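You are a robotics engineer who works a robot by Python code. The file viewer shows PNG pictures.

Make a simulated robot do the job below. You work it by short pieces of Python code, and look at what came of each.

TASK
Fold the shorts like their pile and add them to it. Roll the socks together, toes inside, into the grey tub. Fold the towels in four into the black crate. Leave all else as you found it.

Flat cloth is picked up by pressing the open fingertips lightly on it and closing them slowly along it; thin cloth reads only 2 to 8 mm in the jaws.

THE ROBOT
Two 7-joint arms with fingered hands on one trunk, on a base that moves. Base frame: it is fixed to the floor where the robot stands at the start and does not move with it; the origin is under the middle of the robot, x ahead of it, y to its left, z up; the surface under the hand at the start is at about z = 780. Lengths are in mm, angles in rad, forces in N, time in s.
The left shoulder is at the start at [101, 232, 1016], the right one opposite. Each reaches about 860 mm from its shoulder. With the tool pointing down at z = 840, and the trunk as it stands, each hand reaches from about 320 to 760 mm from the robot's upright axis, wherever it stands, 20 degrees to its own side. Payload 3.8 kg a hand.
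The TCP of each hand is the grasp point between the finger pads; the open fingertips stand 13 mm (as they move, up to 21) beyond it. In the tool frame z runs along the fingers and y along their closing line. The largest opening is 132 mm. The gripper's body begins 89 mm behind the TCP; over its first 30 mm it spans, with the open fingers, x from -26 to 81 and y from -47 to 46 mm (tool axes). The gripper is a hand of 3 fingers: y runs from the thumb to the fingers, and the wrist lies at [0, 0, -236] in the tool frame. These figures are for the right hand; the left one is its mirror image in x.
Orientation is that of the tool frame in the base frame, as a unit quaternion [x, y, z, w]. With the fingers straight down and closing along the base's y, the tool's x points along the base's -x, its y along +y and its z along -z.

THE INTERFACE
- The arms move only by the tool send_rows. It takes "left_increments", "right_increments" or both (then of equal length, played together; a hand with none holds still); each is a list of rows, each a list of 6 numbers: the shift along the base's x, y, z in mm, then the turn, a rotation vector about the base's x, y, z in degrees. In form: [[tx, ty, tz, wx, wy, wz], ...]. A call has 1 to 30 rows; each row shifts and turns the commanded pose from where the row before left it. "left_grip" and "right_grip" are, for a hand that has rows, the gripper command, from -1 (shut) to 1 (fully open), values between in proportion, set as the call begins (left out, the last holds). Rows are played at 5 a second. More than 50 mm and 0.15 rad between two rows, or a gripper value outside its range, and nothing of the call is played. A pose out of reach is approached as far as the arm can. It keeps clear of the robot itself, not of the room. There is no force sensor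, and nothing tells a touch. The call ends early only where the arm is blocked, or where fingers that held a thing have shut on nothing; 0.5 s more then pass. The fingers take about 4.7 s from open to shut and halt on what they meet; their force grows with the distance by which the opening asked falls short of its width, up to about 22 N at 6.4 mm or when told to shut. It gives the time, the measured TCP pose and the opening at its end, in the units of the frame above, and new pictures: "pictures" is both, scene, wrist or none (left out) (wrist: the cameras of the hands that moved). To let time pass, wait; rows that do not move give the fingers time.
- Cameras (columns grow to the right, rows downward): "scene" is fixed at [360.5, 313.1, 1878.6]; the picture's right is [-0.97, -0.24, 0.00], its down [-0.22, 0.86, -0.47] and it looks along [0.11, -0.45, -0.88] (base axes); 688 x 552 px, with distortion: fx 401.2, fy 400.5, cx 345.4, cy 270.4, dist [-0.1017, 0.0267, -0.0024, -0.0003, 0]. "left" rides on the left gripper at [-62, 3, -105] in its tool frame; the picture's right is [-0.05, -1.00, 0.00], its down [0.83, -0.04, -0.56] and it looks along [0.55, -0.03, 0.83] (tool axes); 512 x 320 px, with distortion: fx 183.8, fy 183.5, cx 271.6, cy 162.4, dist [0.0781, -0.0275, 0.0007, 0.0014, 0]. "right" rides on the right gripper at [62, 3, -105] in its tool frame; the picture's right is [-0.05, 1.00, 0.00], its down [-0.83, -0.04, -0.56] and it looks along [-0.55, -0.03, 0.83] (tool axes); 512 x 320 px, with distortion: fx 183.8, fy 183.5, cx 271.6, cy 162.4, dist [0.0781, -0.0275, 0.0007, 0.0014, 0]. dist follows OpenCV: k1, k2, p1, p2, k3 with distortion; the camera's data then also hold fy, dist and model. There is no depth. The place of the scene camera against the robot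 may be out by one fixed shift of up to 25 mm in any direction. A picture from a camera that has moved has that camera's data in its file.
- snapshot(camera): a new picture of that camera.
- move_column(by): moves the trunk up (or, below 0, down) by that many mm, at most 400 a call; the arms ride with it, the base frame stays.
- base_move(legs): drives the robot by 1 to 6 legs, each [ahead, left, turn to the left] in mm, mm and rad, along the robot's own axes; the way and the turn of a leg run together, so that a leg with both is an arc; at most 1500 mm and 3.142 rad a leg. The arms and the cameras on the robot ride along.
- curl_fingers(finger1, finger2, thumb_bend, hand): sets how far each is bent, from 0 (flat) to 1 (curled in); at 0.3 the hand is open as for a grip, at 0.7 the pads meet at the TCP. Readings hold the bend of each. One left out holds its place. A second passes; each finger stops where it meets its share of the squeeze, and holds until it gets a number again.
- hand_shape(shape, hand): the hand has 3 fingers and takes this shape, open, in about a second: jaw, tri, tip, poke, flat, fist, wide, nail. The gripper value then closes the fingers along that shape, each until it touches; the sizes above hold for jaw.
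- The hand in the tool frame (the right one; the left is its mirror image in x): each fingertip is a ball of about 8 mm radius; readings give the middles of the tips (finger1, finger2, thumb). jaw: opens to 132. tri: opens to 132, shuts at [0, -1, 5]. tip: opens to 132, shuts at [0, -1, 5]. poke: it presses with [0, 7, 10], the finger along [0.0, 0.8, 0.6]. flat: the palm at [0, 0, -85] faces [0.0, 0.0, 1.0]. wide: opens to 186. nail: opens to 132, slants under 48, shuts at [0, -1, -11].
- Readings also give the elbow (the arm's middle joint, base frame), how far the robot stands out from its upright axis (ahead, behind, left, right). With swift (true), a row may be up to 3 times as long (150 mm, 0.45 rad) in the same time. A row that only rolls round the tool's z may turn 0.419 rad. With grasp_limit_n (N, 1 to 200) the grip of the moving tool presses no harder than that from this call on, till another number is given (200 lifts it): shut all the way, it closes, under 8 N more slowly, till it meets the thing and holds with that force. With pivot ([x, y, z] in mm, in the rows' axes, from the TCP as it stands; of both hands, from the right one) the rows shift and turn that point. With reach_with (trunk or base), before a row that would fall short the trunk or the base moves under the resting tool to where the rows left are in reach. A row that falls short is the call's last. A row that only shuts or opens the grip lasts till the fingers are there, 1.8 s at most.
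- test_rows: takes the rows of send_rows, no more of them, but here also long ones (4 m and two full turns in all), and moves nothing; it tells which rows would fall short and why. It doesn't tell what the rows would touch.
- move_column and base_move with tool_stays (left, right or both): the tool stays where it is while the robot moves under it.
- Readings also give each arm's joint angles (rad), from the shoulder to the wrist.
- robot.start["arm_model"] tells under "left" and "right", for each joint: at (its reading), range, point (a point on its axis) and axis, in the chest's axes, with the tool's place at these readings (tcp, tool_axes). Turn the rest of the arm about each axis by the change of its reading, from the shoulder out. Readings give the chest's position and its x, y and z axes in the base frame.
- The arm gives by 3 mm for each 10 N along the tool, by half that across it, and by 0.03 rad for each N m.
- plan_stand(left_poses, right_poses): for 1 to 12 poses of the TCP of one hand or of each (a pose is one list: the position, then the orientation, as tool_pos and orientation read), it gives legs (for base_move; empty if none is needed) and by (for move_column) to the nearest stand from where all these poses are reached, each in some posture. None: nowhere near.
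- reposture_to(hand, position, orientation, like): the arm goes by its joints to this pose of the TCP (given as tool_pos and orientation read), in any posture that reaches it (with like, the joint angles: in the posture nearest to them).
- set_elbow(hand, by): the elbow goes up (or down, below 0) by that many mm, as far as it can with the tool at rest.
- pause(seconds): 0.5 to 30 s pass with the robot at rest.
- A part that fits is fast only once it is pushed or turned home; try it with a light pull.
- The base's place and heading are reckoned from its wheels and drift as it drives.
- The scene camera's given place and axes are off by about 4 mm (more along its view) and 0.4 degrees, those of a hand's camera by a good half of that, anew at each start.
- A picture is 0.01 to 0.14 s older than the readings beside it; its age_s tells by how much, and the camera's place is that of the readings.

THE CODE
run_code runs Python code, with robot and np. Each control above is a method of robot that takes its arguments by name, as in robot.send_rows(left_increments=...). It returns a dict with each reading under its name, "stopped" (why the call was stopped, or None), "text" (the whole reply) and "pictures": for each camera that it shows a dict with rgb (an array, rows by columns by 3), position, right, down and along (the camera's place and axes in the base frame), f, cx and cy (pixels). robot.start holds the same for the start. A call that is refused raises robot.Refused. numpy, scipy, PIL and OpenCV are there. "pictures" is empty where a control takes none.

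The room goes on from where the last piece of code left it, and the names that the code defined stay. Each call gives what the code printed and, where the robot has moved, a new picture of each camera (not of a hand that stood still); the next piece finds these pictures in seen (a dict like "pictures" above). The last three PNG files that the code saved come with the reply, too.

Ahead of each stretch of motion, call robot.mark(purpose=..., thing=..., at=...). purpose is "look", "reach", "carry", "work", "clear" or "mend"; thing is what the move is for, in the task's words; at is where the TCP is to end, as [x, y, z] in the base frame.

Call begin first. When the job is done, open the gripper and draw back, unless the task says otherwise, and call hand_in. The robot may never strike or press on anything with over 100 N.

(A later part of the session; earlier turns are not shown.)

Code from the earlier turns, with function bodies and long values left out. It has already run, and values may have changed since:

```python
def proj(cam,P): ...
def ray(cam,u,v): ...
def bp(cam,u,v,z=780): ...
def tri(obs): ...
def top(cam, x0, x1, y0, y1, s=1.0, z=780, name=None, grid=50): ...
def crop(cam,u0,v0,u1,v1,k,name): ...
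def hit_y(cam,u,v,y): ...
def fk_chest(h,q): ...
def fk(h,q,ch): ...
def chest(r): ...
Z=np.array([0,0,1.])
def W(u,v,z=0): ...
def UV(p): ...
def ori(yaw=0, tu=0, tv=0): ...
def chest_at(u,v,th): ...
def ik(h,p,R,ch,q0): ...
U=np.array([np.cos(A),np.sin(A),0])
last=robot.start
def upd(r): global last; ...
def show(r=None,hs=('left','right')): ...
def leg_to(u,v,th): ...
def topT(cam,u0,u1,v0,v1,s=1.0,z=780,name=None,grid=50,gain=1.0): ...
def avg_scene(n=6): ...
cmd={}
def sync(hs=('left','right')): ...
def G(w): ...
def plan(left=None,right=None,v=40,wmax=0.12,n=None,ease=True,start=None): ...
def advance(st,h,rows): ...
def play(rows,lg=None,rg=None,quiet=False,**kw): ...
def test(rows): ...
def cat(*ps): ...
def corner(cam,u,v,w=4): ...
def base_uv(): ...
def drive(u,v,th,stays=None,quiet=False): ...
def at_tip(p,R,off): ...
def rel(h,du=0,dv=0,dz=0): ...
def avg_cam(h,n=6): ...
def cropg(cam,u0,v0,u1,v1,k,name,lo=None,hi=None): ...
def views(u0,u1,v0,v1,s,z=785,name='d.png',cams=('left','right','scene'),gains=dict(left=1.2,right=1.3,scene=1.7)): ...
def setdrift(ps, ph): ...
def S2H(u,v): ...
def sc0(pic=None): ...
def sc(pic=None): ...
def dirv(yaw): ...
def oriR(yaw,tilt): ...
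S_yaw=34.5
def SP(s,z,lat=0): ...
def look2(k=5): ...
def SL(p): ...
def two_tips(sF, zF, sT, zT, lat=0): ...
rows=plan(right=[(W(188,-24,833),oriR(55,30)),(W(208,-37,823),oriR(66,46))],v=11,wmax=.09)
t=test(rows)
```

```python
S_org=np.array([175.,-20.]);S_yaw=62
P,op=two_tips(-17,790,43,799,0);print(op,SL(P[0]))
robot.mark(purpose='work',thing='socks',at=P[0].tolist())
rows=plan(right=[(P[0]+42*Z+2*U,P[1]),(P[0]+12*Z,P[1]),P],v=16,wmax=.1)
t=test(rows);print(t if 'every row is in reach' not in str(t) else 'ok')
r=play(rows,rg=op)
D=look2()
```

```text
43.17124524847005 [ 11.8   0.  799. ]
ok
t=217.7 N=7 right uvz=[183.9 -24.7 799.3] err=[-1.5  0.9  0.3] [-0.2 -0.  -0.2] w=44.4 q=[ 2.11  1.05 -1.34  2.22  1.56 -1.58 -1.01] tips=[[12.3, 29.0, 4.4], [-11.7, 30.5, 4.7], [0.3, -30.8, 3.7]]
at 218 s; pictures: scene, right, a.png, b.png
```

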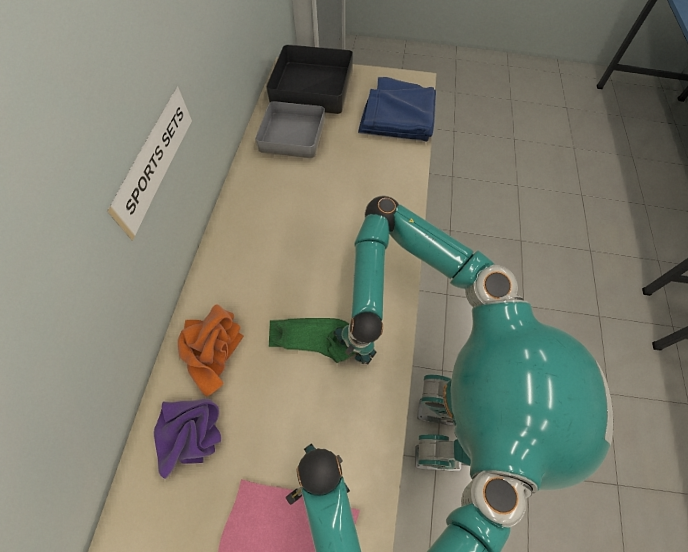

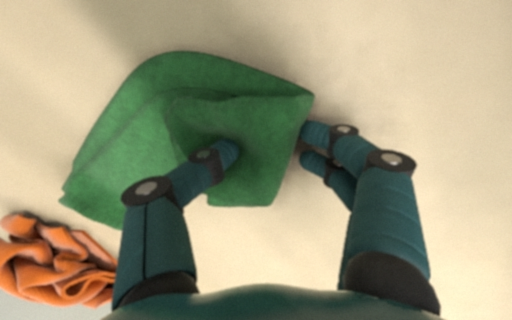

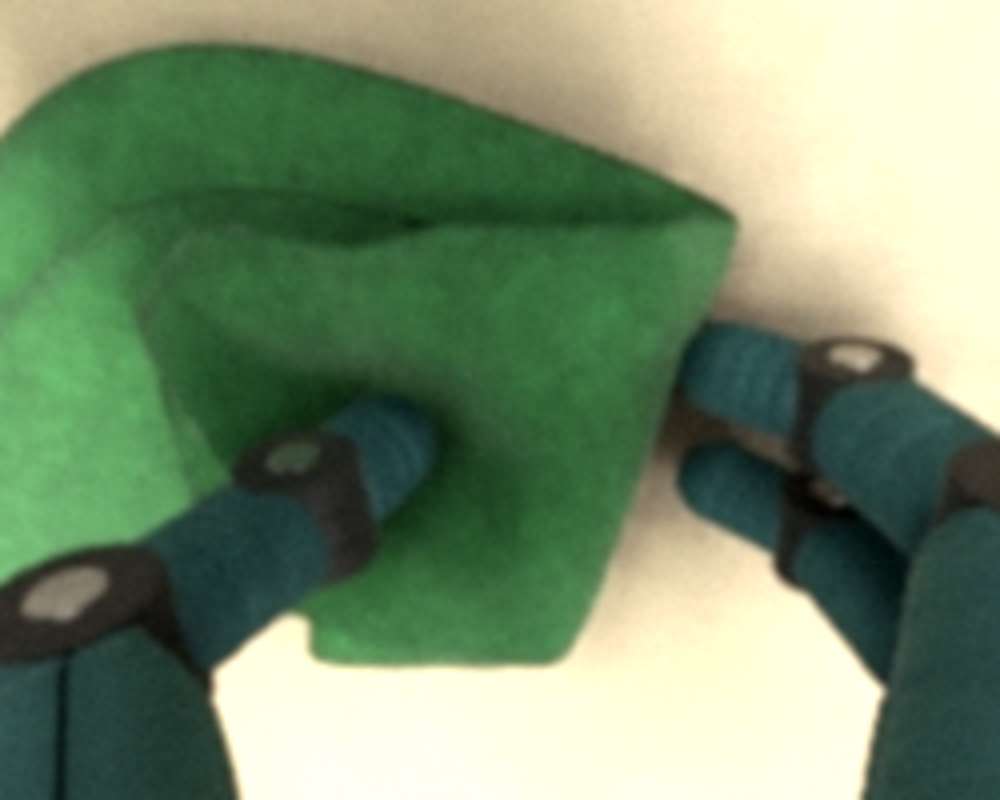

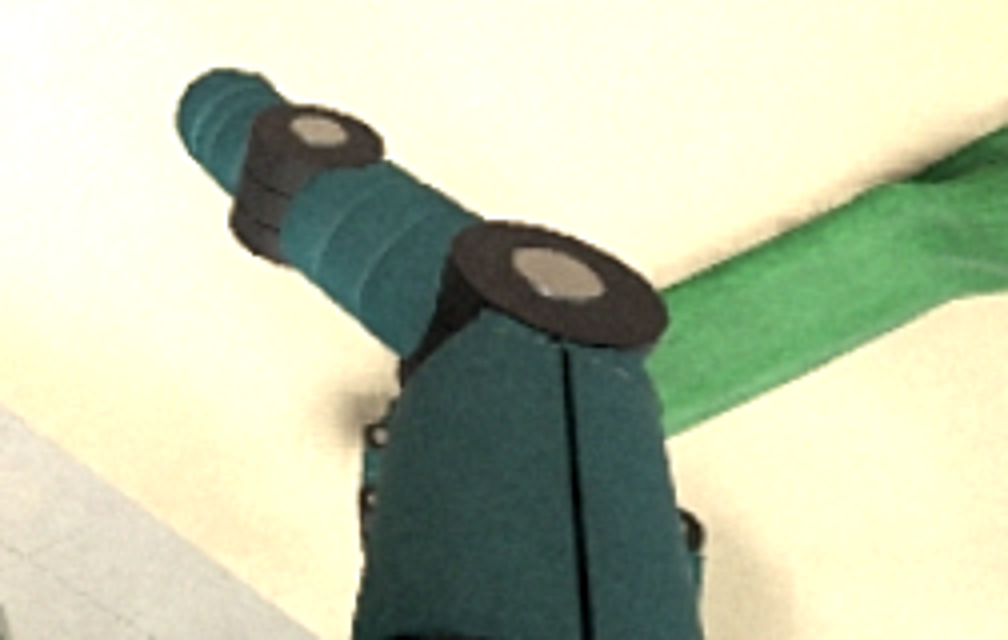

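```python
r=play(plan(right=[(SP(14,796.5,0),None),(SP(24,795.5,0),oriR(S_yaw+2,-6))],n=8,ease=False),rg=0,grasp_limit_n=16)
r=play(plan(right=[(W(205,-35,816),oriR(68,2)),(W(228,-44,833),oriR(76,16))],v=12,wmax=.09))
D=look2()
topT(avg_scene(),80,460,-200,150,2.2,z=790,name='c.png',gain=1.7)
```

```text
t=219.9 N=8 right uvz=[194.5 -29.6 799.7] err=[-1.7  1.6  4.2] [-0.  -0.5 -0.2] w=16.1 q=[ 2.09  1.08 -1.32  2.18  1.58 -1.56 -1.12] tips=[[12.8, 6.4, 6.5], [-11.6, 7.5, 5.3], [0.3, -22.9, 2.6]]
t=221.8 N=7 right uvz=[226.5 -42.9 833.6] err=[-1.5  1.1  0.6] [-0.2  0.  -0.1] w=8.8 q=[ 2.04  1.07 -1.23  1.74  1.96 -1.69 -1.73] tips=[[12.3, 0.0, 4.8], [-11.9, 0.8, 3.7], [0.3, -20.9, 3.2]]
at 222 s; pictures: scene, right, a.png, b.png, c.png
```

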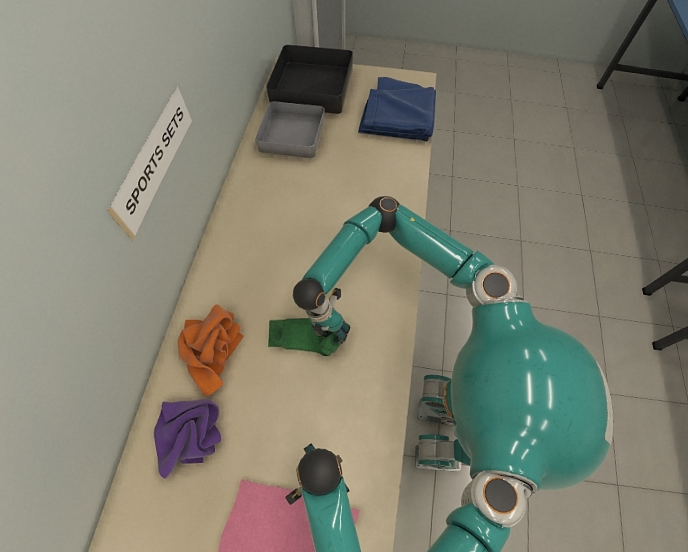

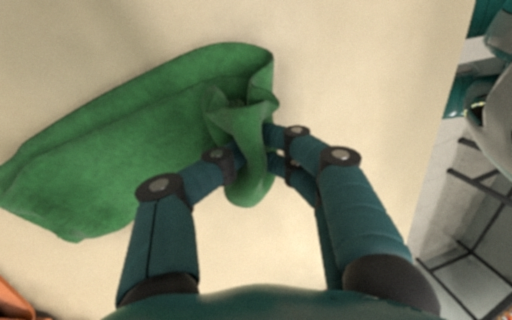

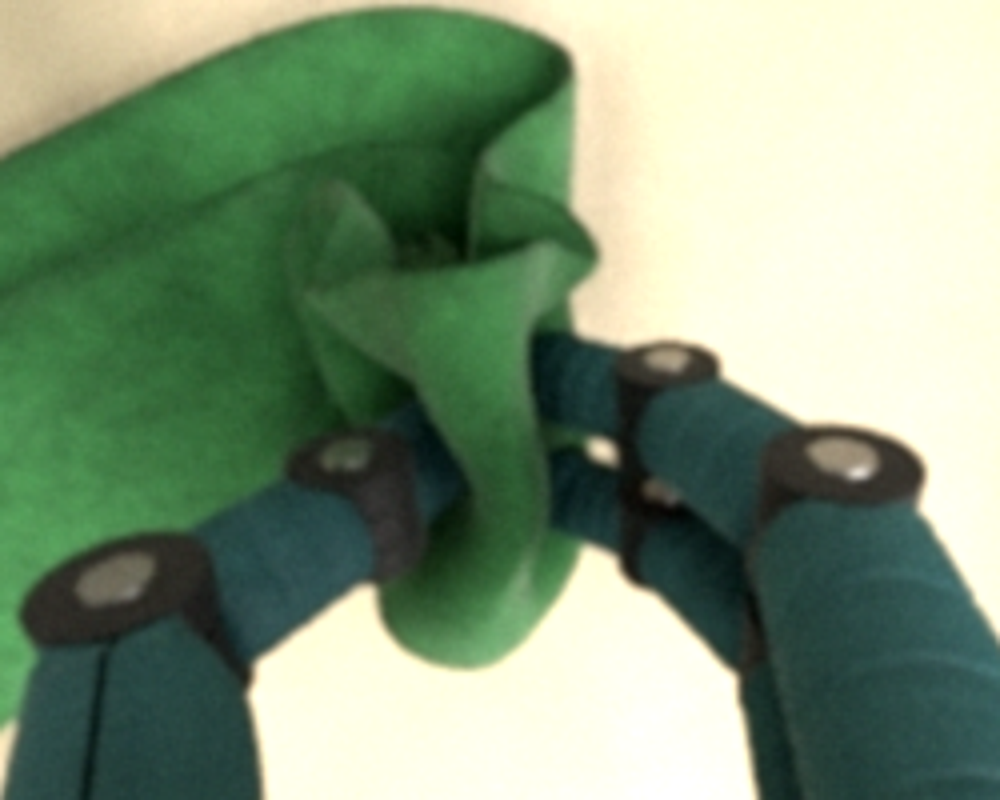

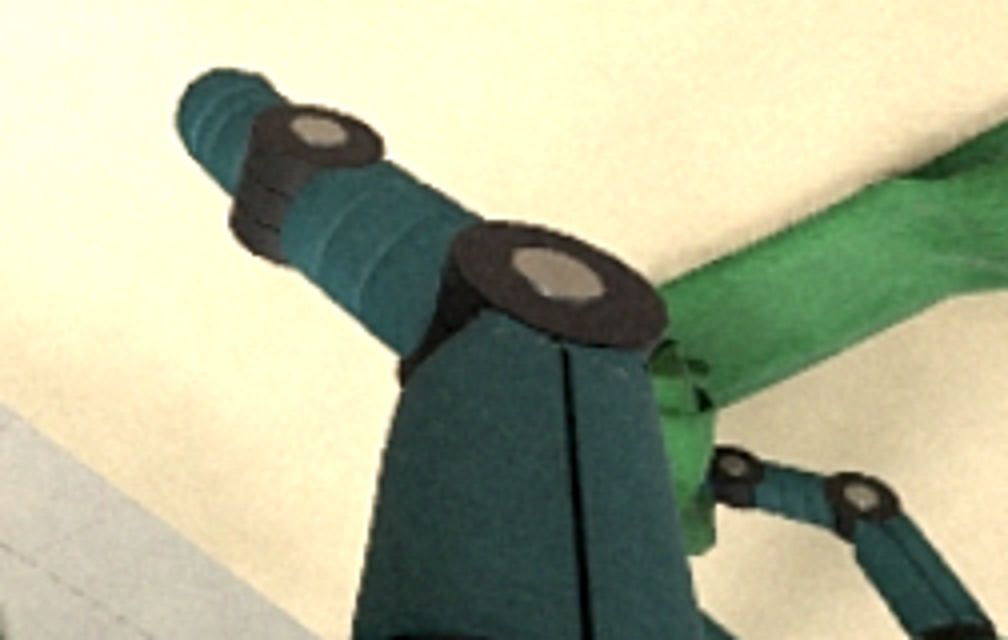

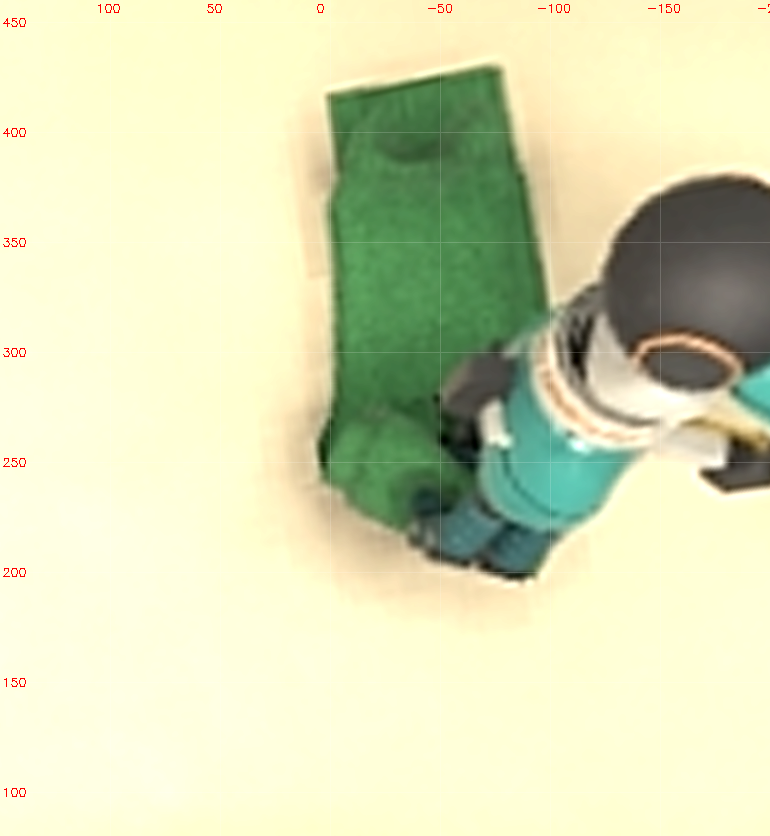

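```python
rows=plan(right=[(W(252,-54,836),oriR(84,32)),(W(277,-61,827),oriR(91,46))],v=11,wmax=.09)
t=test(rows);print(t if 'every row is in reach' not in str(t) else 'ok')
if 'every row is in reach' in str(t):
    robot.mark(purpose='work',thing='socks',at=W(277,-61,827).tolist())
    r=play(rows)
    D=look2()
    topT(avg_scene(),80,460,-200,150,2.2,z=790,name='c.png',gain=1.7)
```

```text
ok
t=224.6 N=9 right uvz=[275.9 -59.8 827.1] err=[-1.1  1.2  0.1] [0.1 0.  0.3] w=7.0 q=[ 2.27  0.64 -1.97  0.79  2.53 -2.01 -2.62] tips=[[12.2, 0.0, 4.6], [-12.0, 1.1, 5.0], [0.3, -20.9, 3.2]]
at 226 s; pictures: scene, right, a.png, b.png, c.png
```

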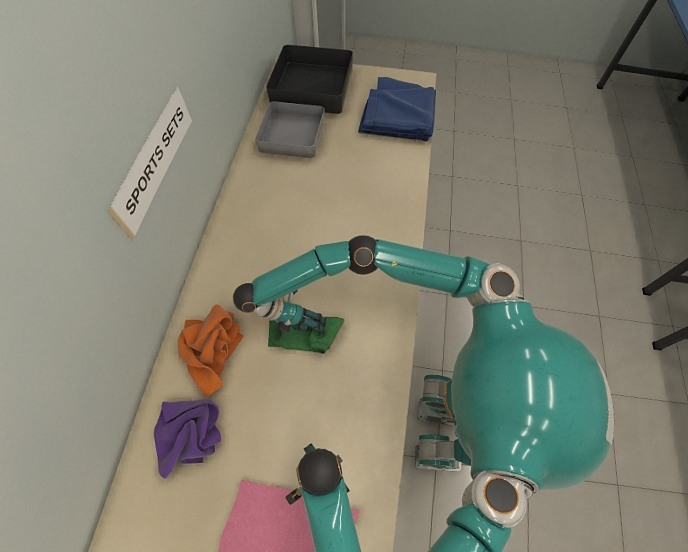

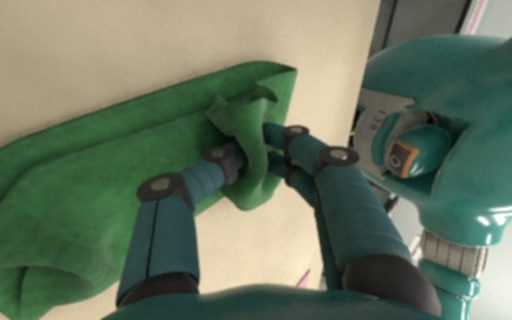

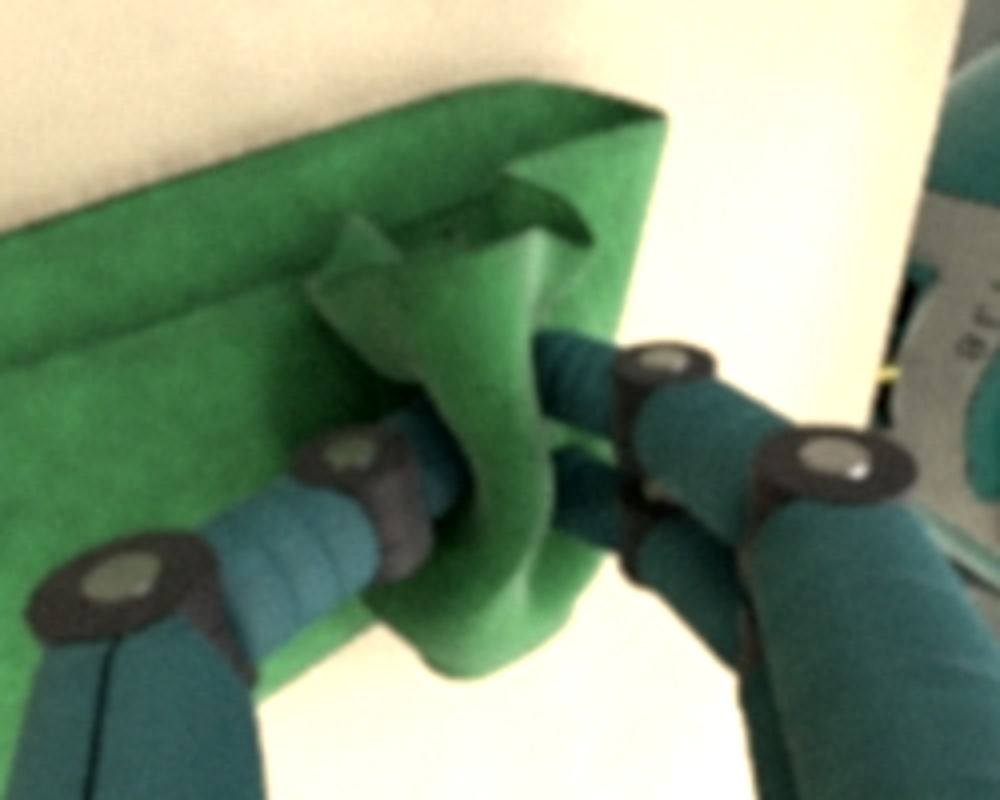

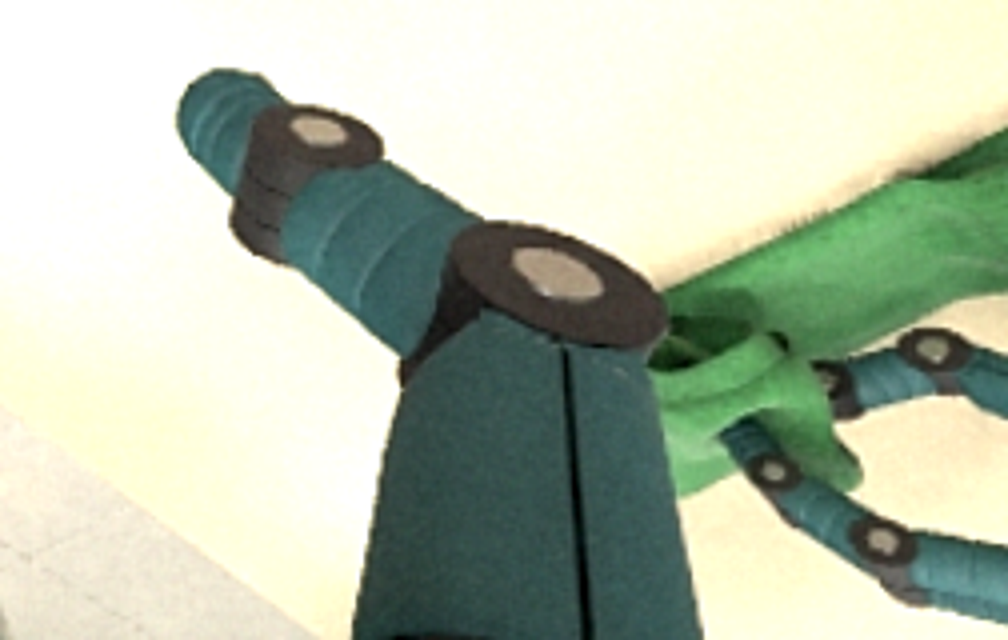

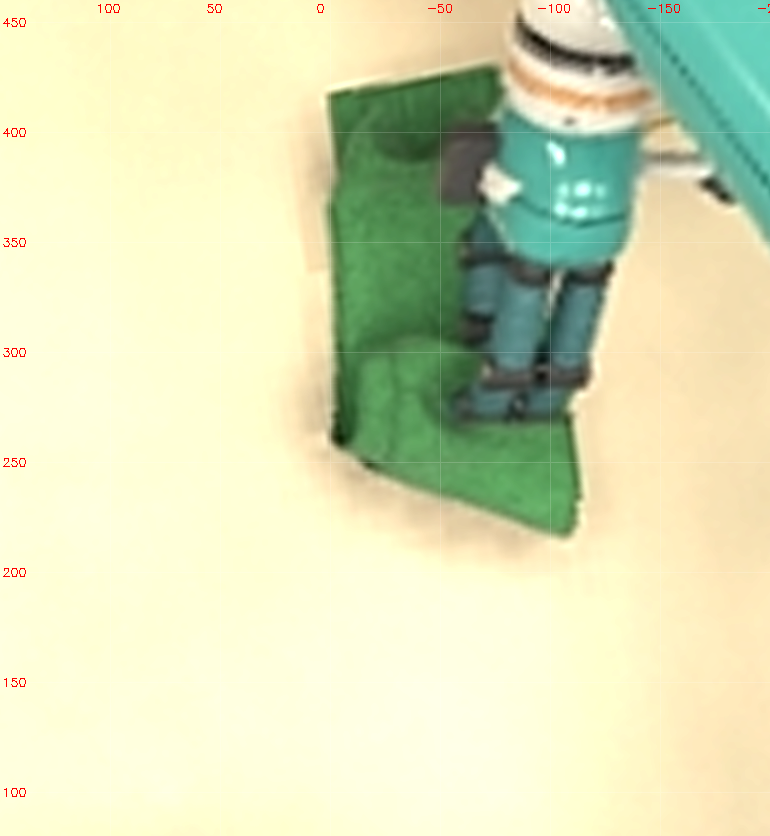

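```python
rows=plan(right=[(W(287,-61,824),oriR(91,35)),(W(302,-60,822),oriR(91,21))],n=4,ease=False)
rows2=None
t=test(rows);print(t if 'every row is in reach' not in str(t) else 'ok')
if 'every row is in reach' in str(t):
    r=play(rows,rg=25)
    r=play(plan(right=[(W(302,-60,846),oriR(89,10)),(W(274,-62,872),oriR(86,0))],v=16,wmax=.1))
    D=look2()
    views(130,460,-170,70,2.2,z=795,name='c.png',cams=('right','scene'))
    print({k:v for k,v in last.items() if 'stand' in k or 'out' in k})
```

```text
ok
t=227.7 N=4 right uvz=[300.6 -59.5 822.1] err=[-1.4  0.5  0.1] [-0.1 -0.2  0.2] w=26.6 q=[ 2.44  0.85 -2.    1.26  2.34 -1.54 -2.47] tips=[[12.1, 20.0, 5.1], [-11.9, 21.0, 5.1], [-0.7, -21.3, 3.0]]
t=229.4 N=6 right uvz=[272.6 -61.6 872.3] err=[-1.4  0.4  0.3] [-0.2  0.1 -0.1] w=26.2 q=[ 2.65  1.11 -1.96  1.78  2.06 -1.3  -2.04] tips=[[12.1, 20.0, 5.1], [-11.9, 21.0, 5.1], [-0.7, -21.3, 3.0]]
{"right joints allow a turn about the tool's z of": [5.236, -1.047], 'stands out': [580.0, 290.0, 540.0, 450.0]}
at 229 s; pictures: scene, right, a.png, b.png, c.png
```

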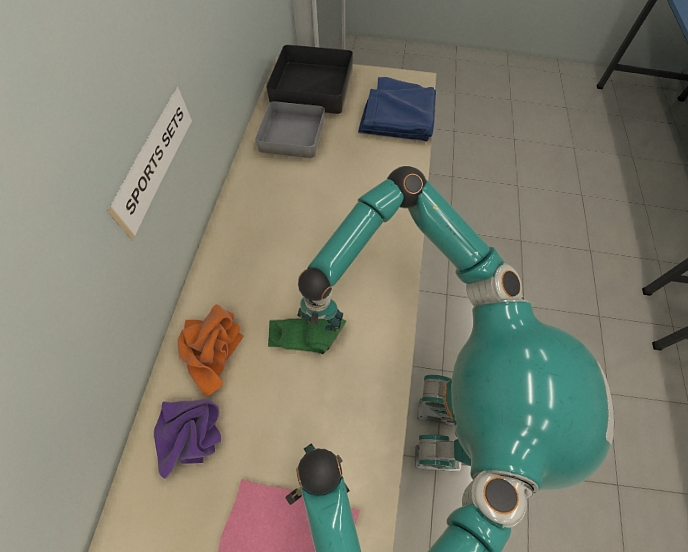

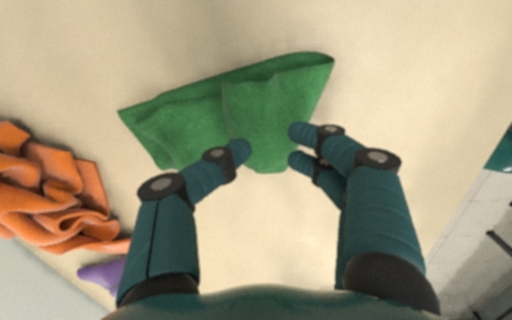

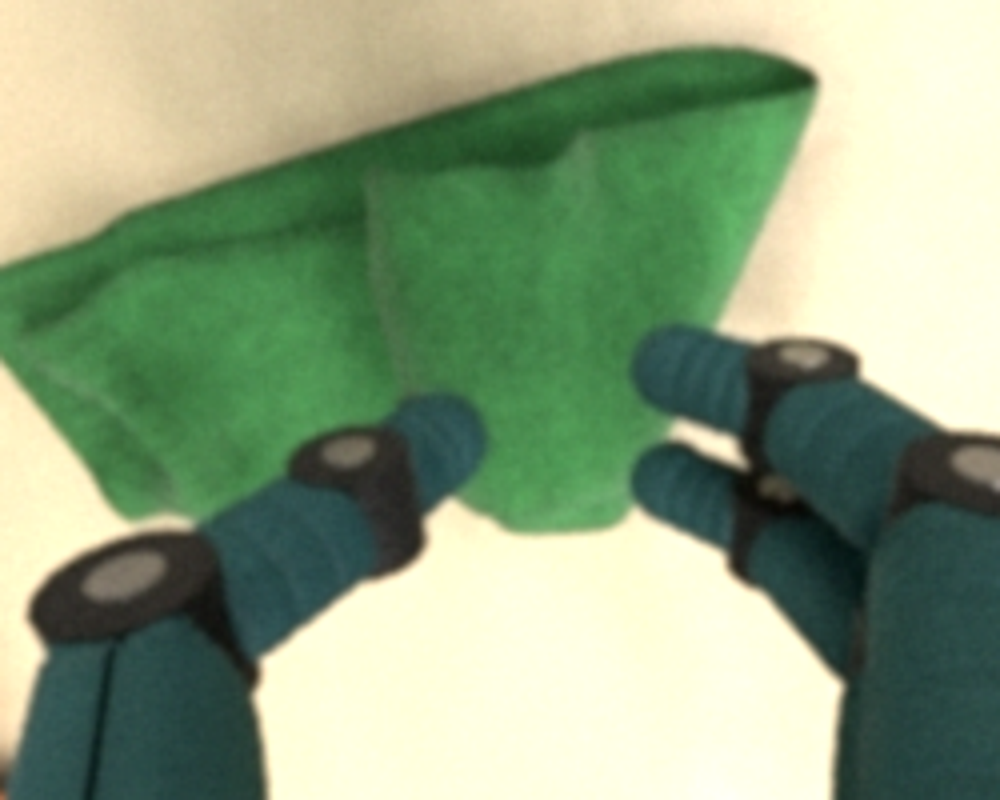

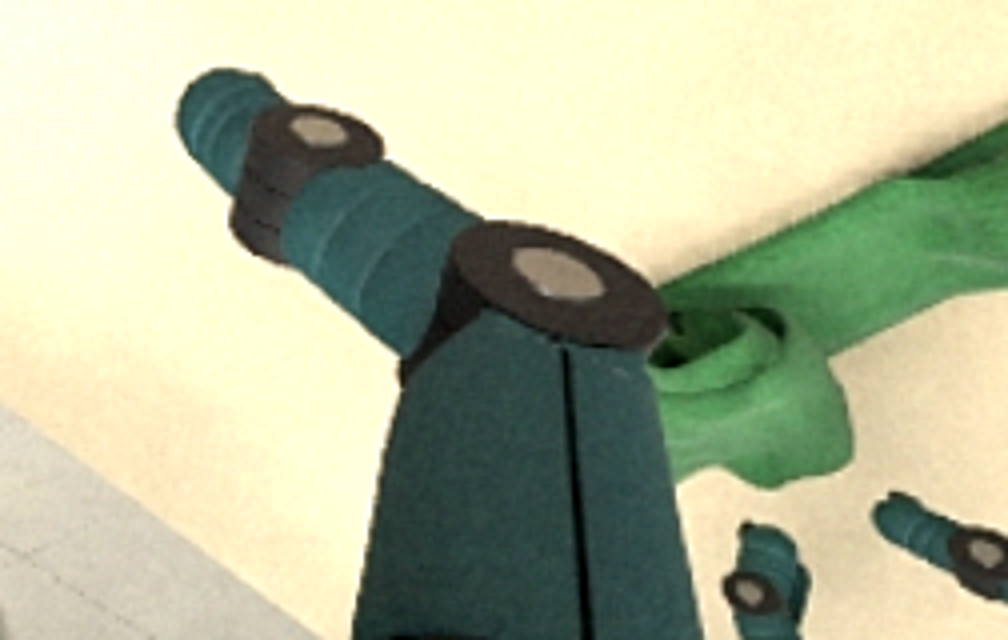

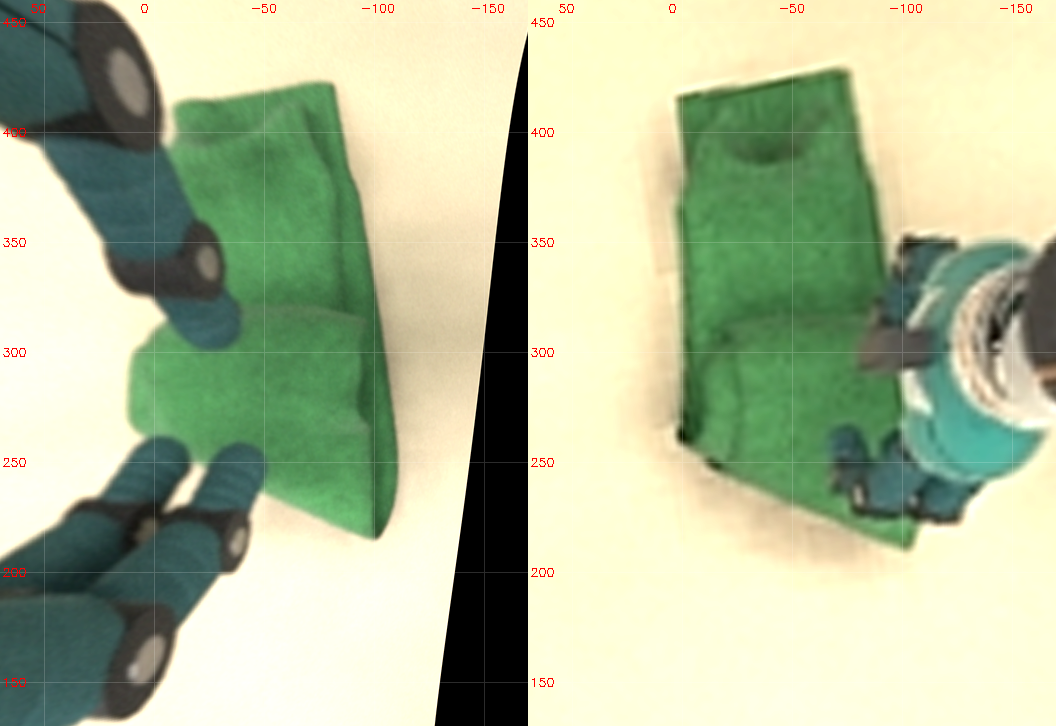

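```python
robot.mark(purpose='reach',thing='socks',at=cmd['right'][0].tolist())
r=drive(-203,-40,25,stays='right')
D=look2()
views(130,460,-170,70,2.2,z=795,name='c.png',cams=('right','scene'))
```

```text
t 233.6 stopped None base [-205.   -35.8   24.8] chest z 1004.5
   left [103.2 351.4 919.9] 43.1 [ 2.07  1.44 -1.02  2.06 -1.22  1.78  0.38]
   right [271.7 -62.4 872. ] 26.2 [ 2.8   1.5  -2.05  2.2   1.97 -1.33 -1.54]
at 234 s; pictures: scene, left, a.png, b.png, c.png
```

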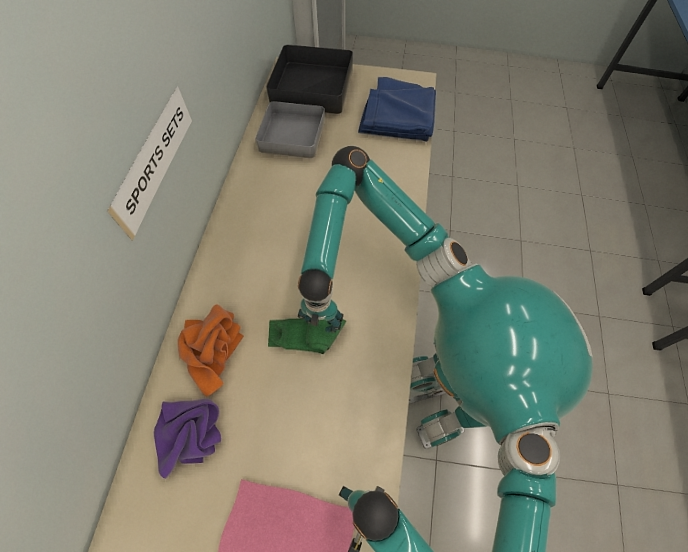

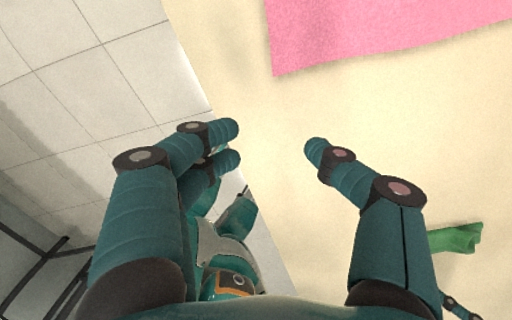

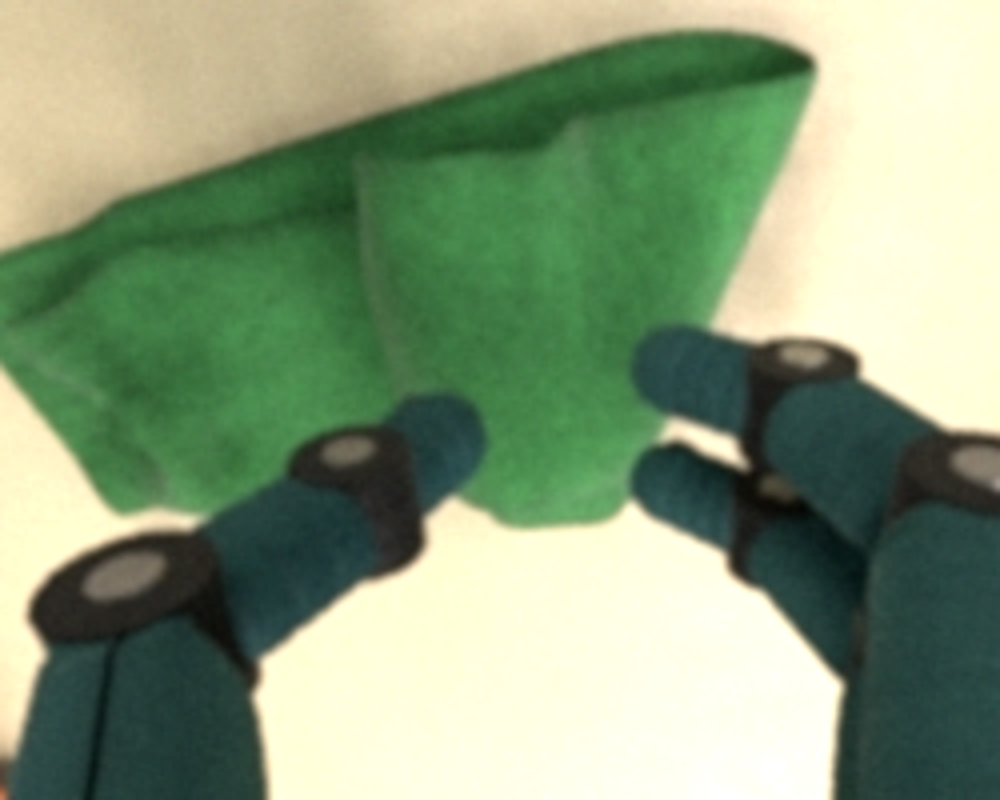

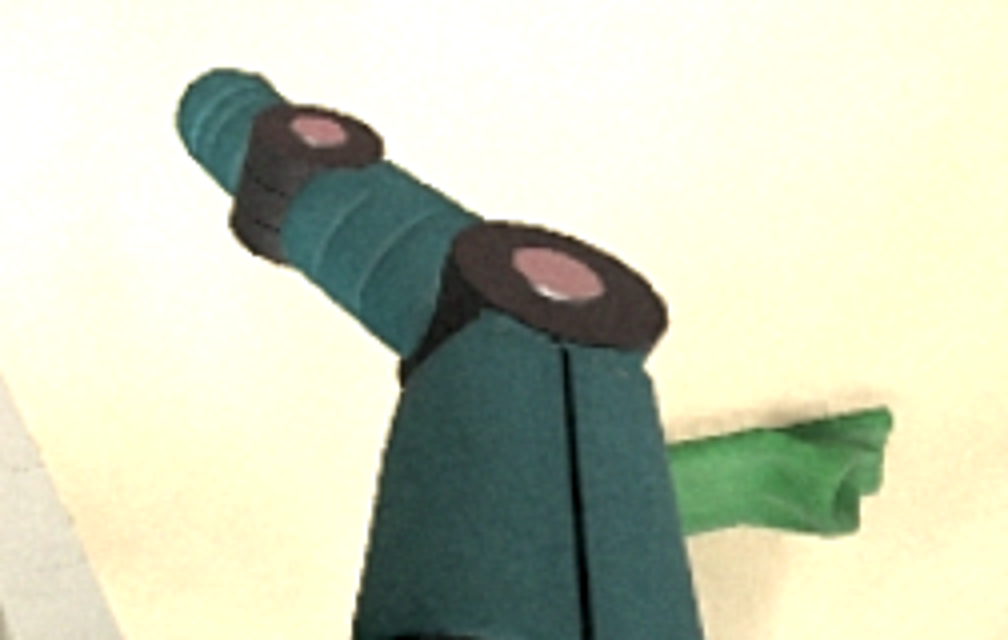

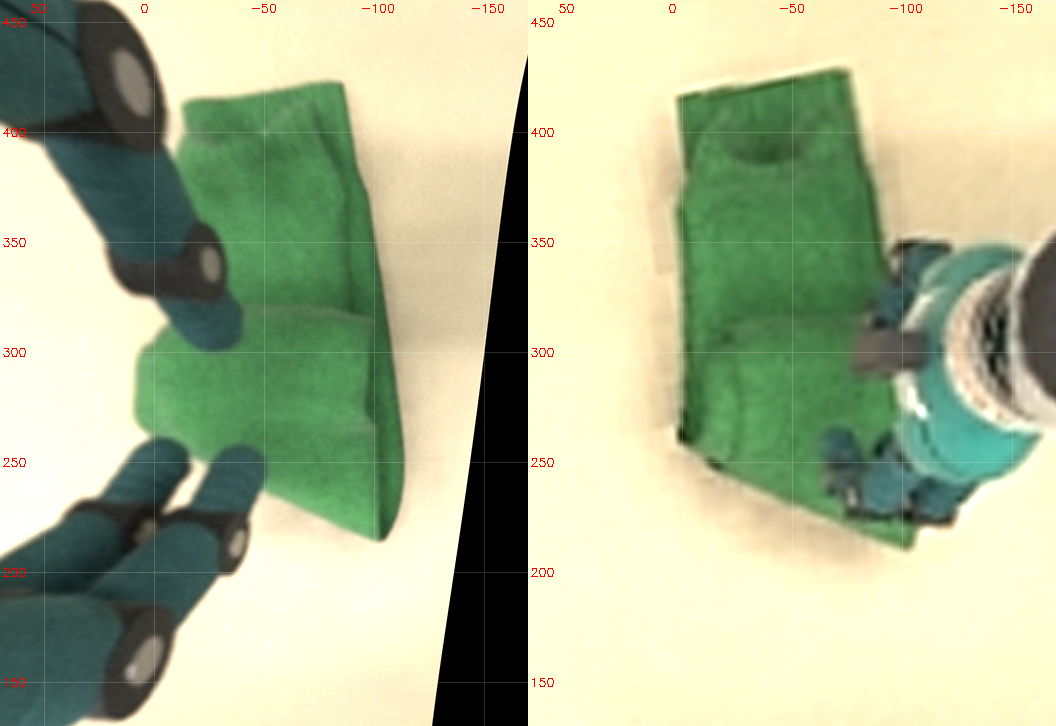

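```python
S_org=np.array([231.,-63.]);S_yaw=86
P,op=two_tips(-17,790.5,65,803,0);print(op,SL(P[0]))
robot.mark(purpose='work',thing='socks',at=P[0].tolist())
rows=plan(right=[(P[0]+40*Z+2*U,P[1]),(P[0]+12*Z,P[1]),P],v=16,wmax=.1)
t=test(rows);print(t if 'every row is in reach' not in str(t) else 'ok')
r=play(rows,rg=op)
D=look2()
```

```text
65.44727240844028 [ 22.8   0.  801.2]
ok
t=235.2 N=7 right uvz=[253.6 -64.6 801.5] err=[-0.2 -0.   0.3] [ 0.  -0.2 -0.2] w=65.1 q=[ 2.57  1.46 -1.98  2.42  1.6  -1.24 -1.22] tips=[[12.2, 39.5, 4.4], [-12.0, 41.1, 4.9], [0.0, -41.8, 4.3]]
at 235 s; pictures: scene, right, a.png, b.png
```

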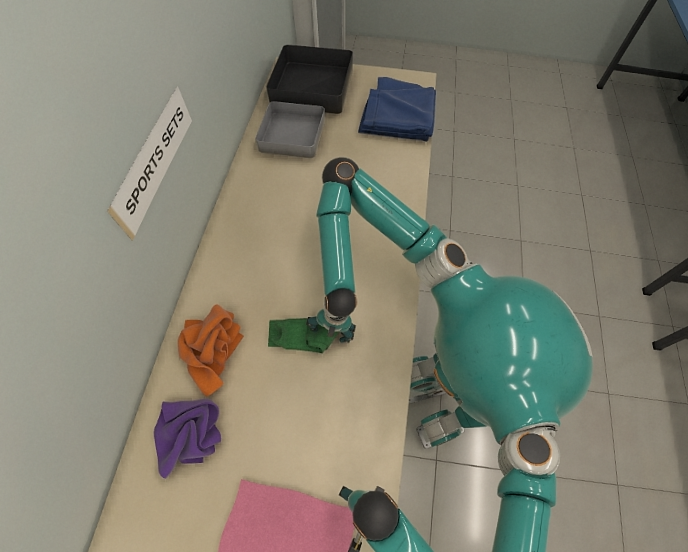

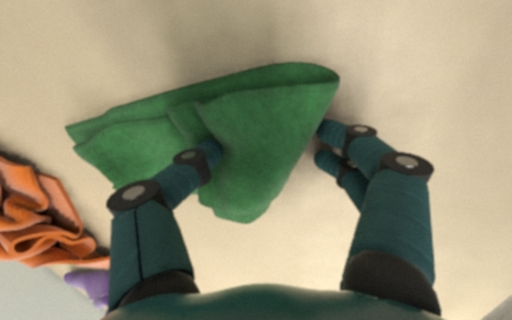

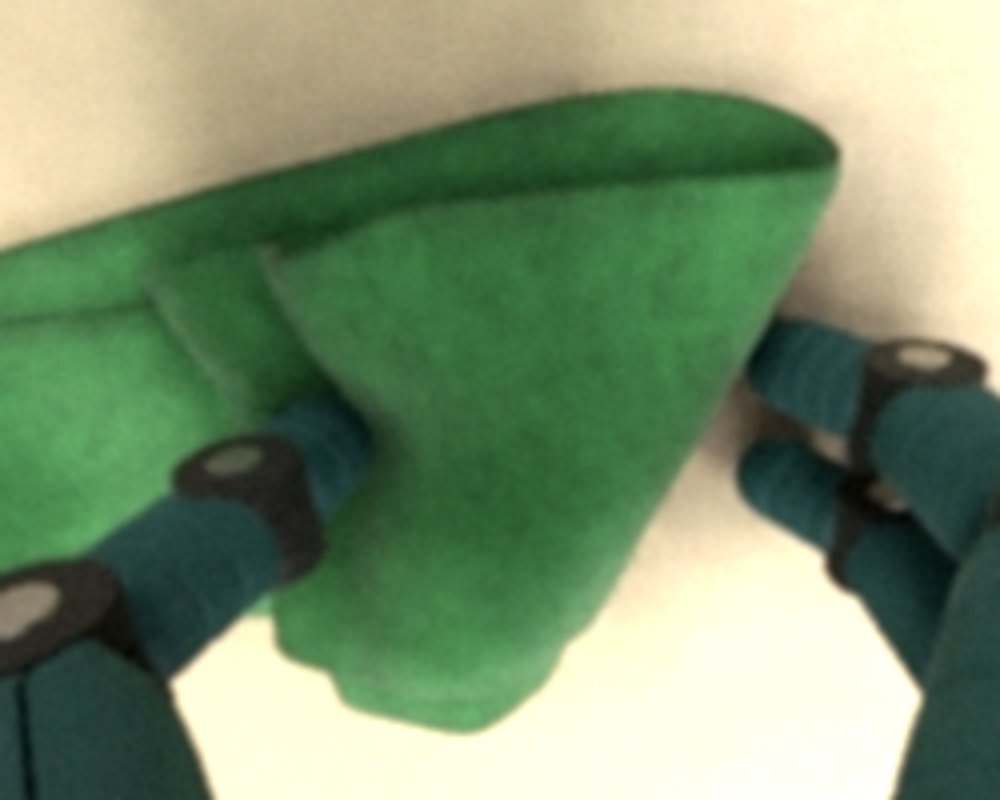

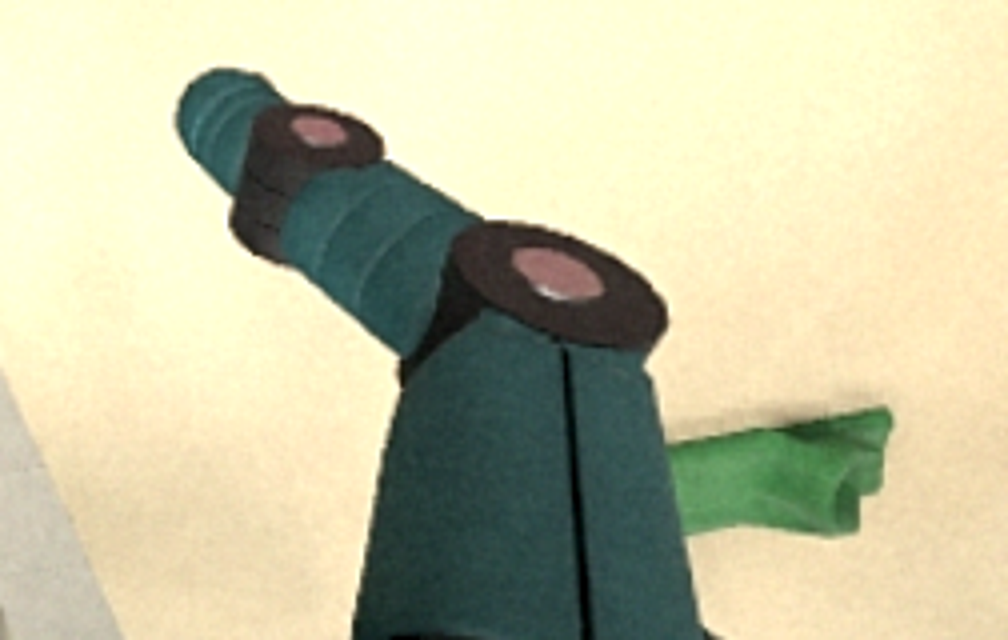

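```python
r=play(plan(right=[(SP(28,798.5,0),oriR(87,-7)),(SP(42,797.5,1),oriR(90,-6))],n=11,ease=False),rg=0,grasp_limit_n=16)
r=play(plan(right=[(W(284,-63,818),oriR(92,2)),(W(308,-61,836),oriR(94,16))],v=12,wmax=.09))
D=look2()
topT(avg_scene(),130,480,-200,100,2.4,z=790,name='c.png',gain=1.7)
```

```text
t=238.3 N=11 right uvz=[271.5 -64.5 800.5] err=[-1.4  0.5  3. ] [ 0.  -0.2 -0.2] w=20.2 q=[ 2.54  1.48 -1.97  2.34  1.65 -1.23 -1.41] tips=[[12.1, 8.7, 6.5], [-10.9, 8.4, 5.6], [1.0, -28.9, 3.6]]
t=240.4 N=7 right uvz=[307.9 -60.5 836.4] err=[-0.1  0.5  0.4] [-0.2  0.2  0. ] w=12.8 q=[ 2.49  1.41 -1.92  1.86  2.16 -1.43 -1.99] tips=[[11.9, 1.0, 4.4], [-12.7, 2.0, 4.6], [-0.1, -25.8, 4.4]]
at 241 s; pictures: scene, right, a.png, b.png, c.png
```

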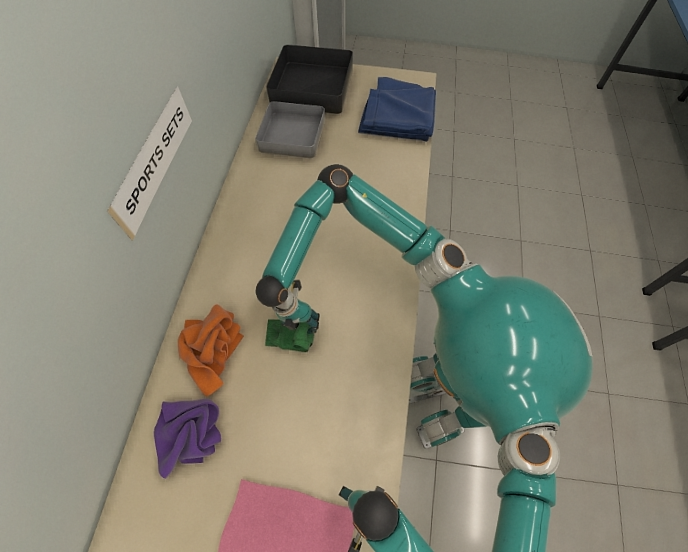

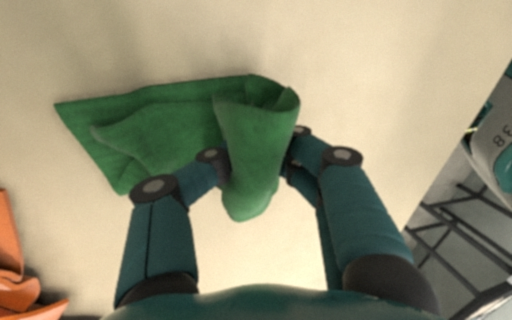

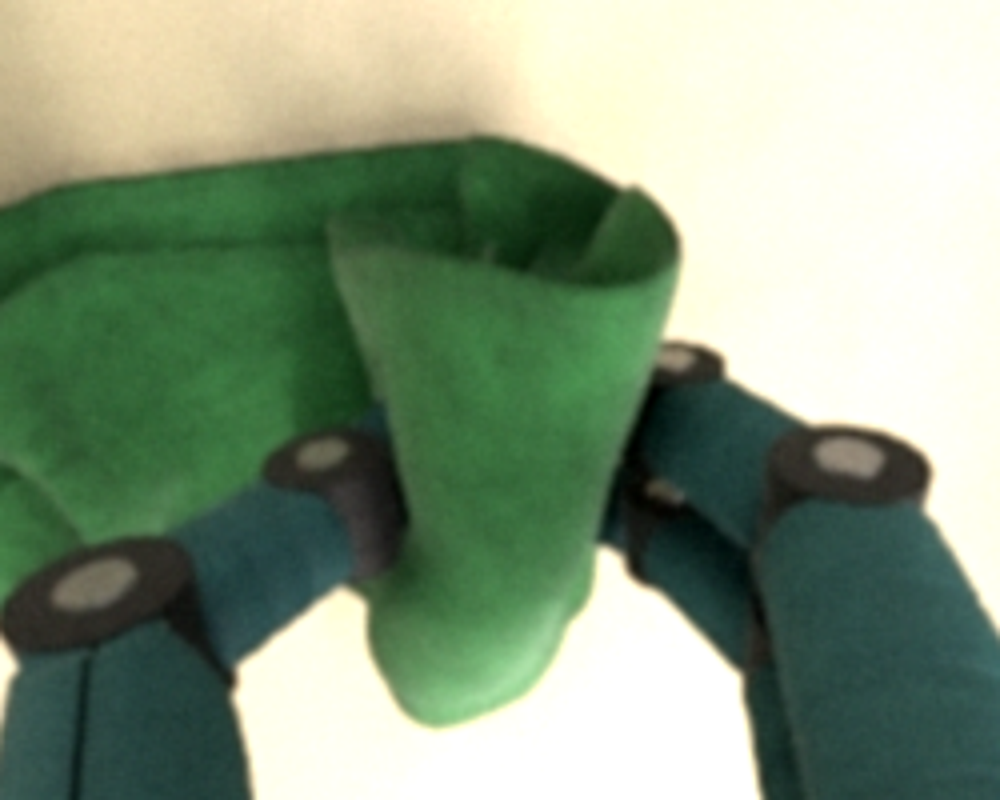

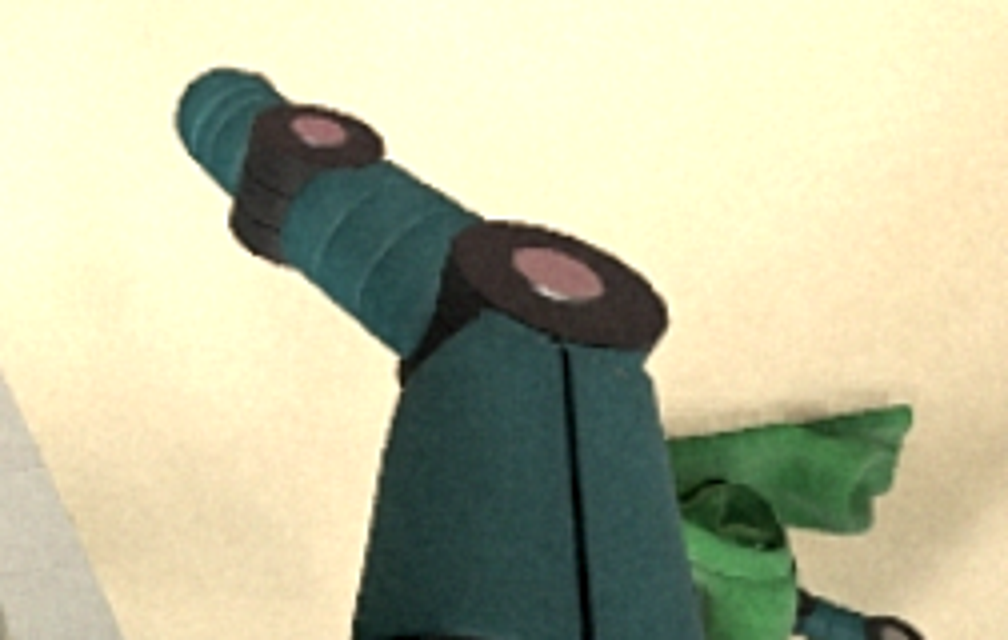

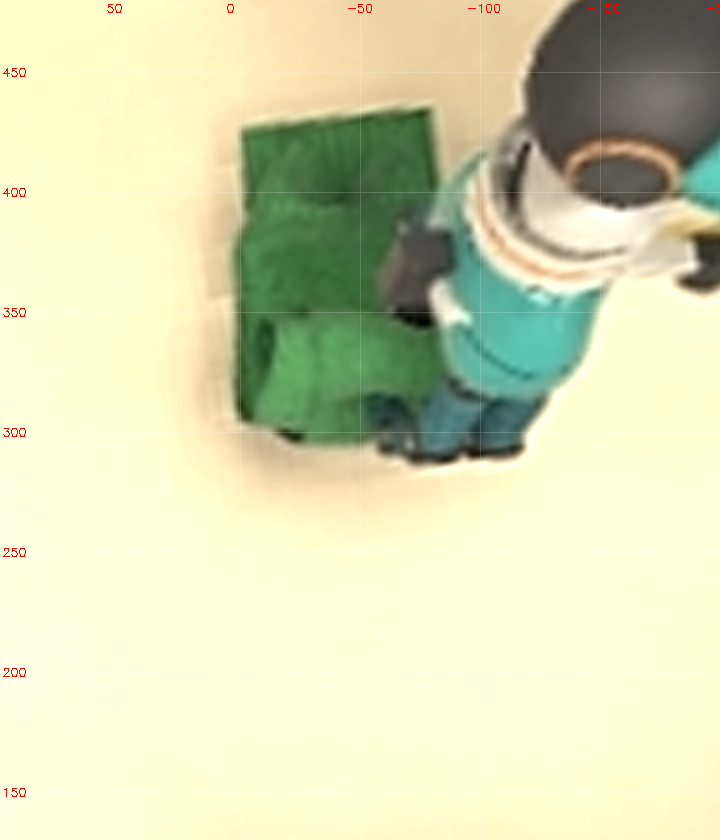

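```python
rows=plan(right=[(W(332,-59,840),oriR(95,32)),(W(356,-56,833),oriR(95,47))],v=11,wmax=.09)
t=test(rows);print(t if 'every row is in reach' not in str(t) else 'ok')
if 'every row is in reach' in str(t):
    robot.mark(purpose='work',thing='socks',at=W(356,-56,833).tolist())
    r=play(rows)
    D=look2()
    topT(avg_scene(),180,500,-200,100,2.4,z=790,name='c.png',gain=1.7)
```

```text
ok
t=242.8 N=8 right uvz=[355.3 -55.8 833.4] err=[-0.7  0.2  0.4] [-0.1  0.2 -0. ] w=11.9 q=[ 2.21  1.06 -1.9   1.05  2.54 -1.93 -2.43] tips=[[11.9, 1.0, 4.4], [-12.7, 2.0, 4.6], [-0.2, -25.3, 3.9]]
at 244 s; pictures: scene, right, a.png, b.png, c.png
```

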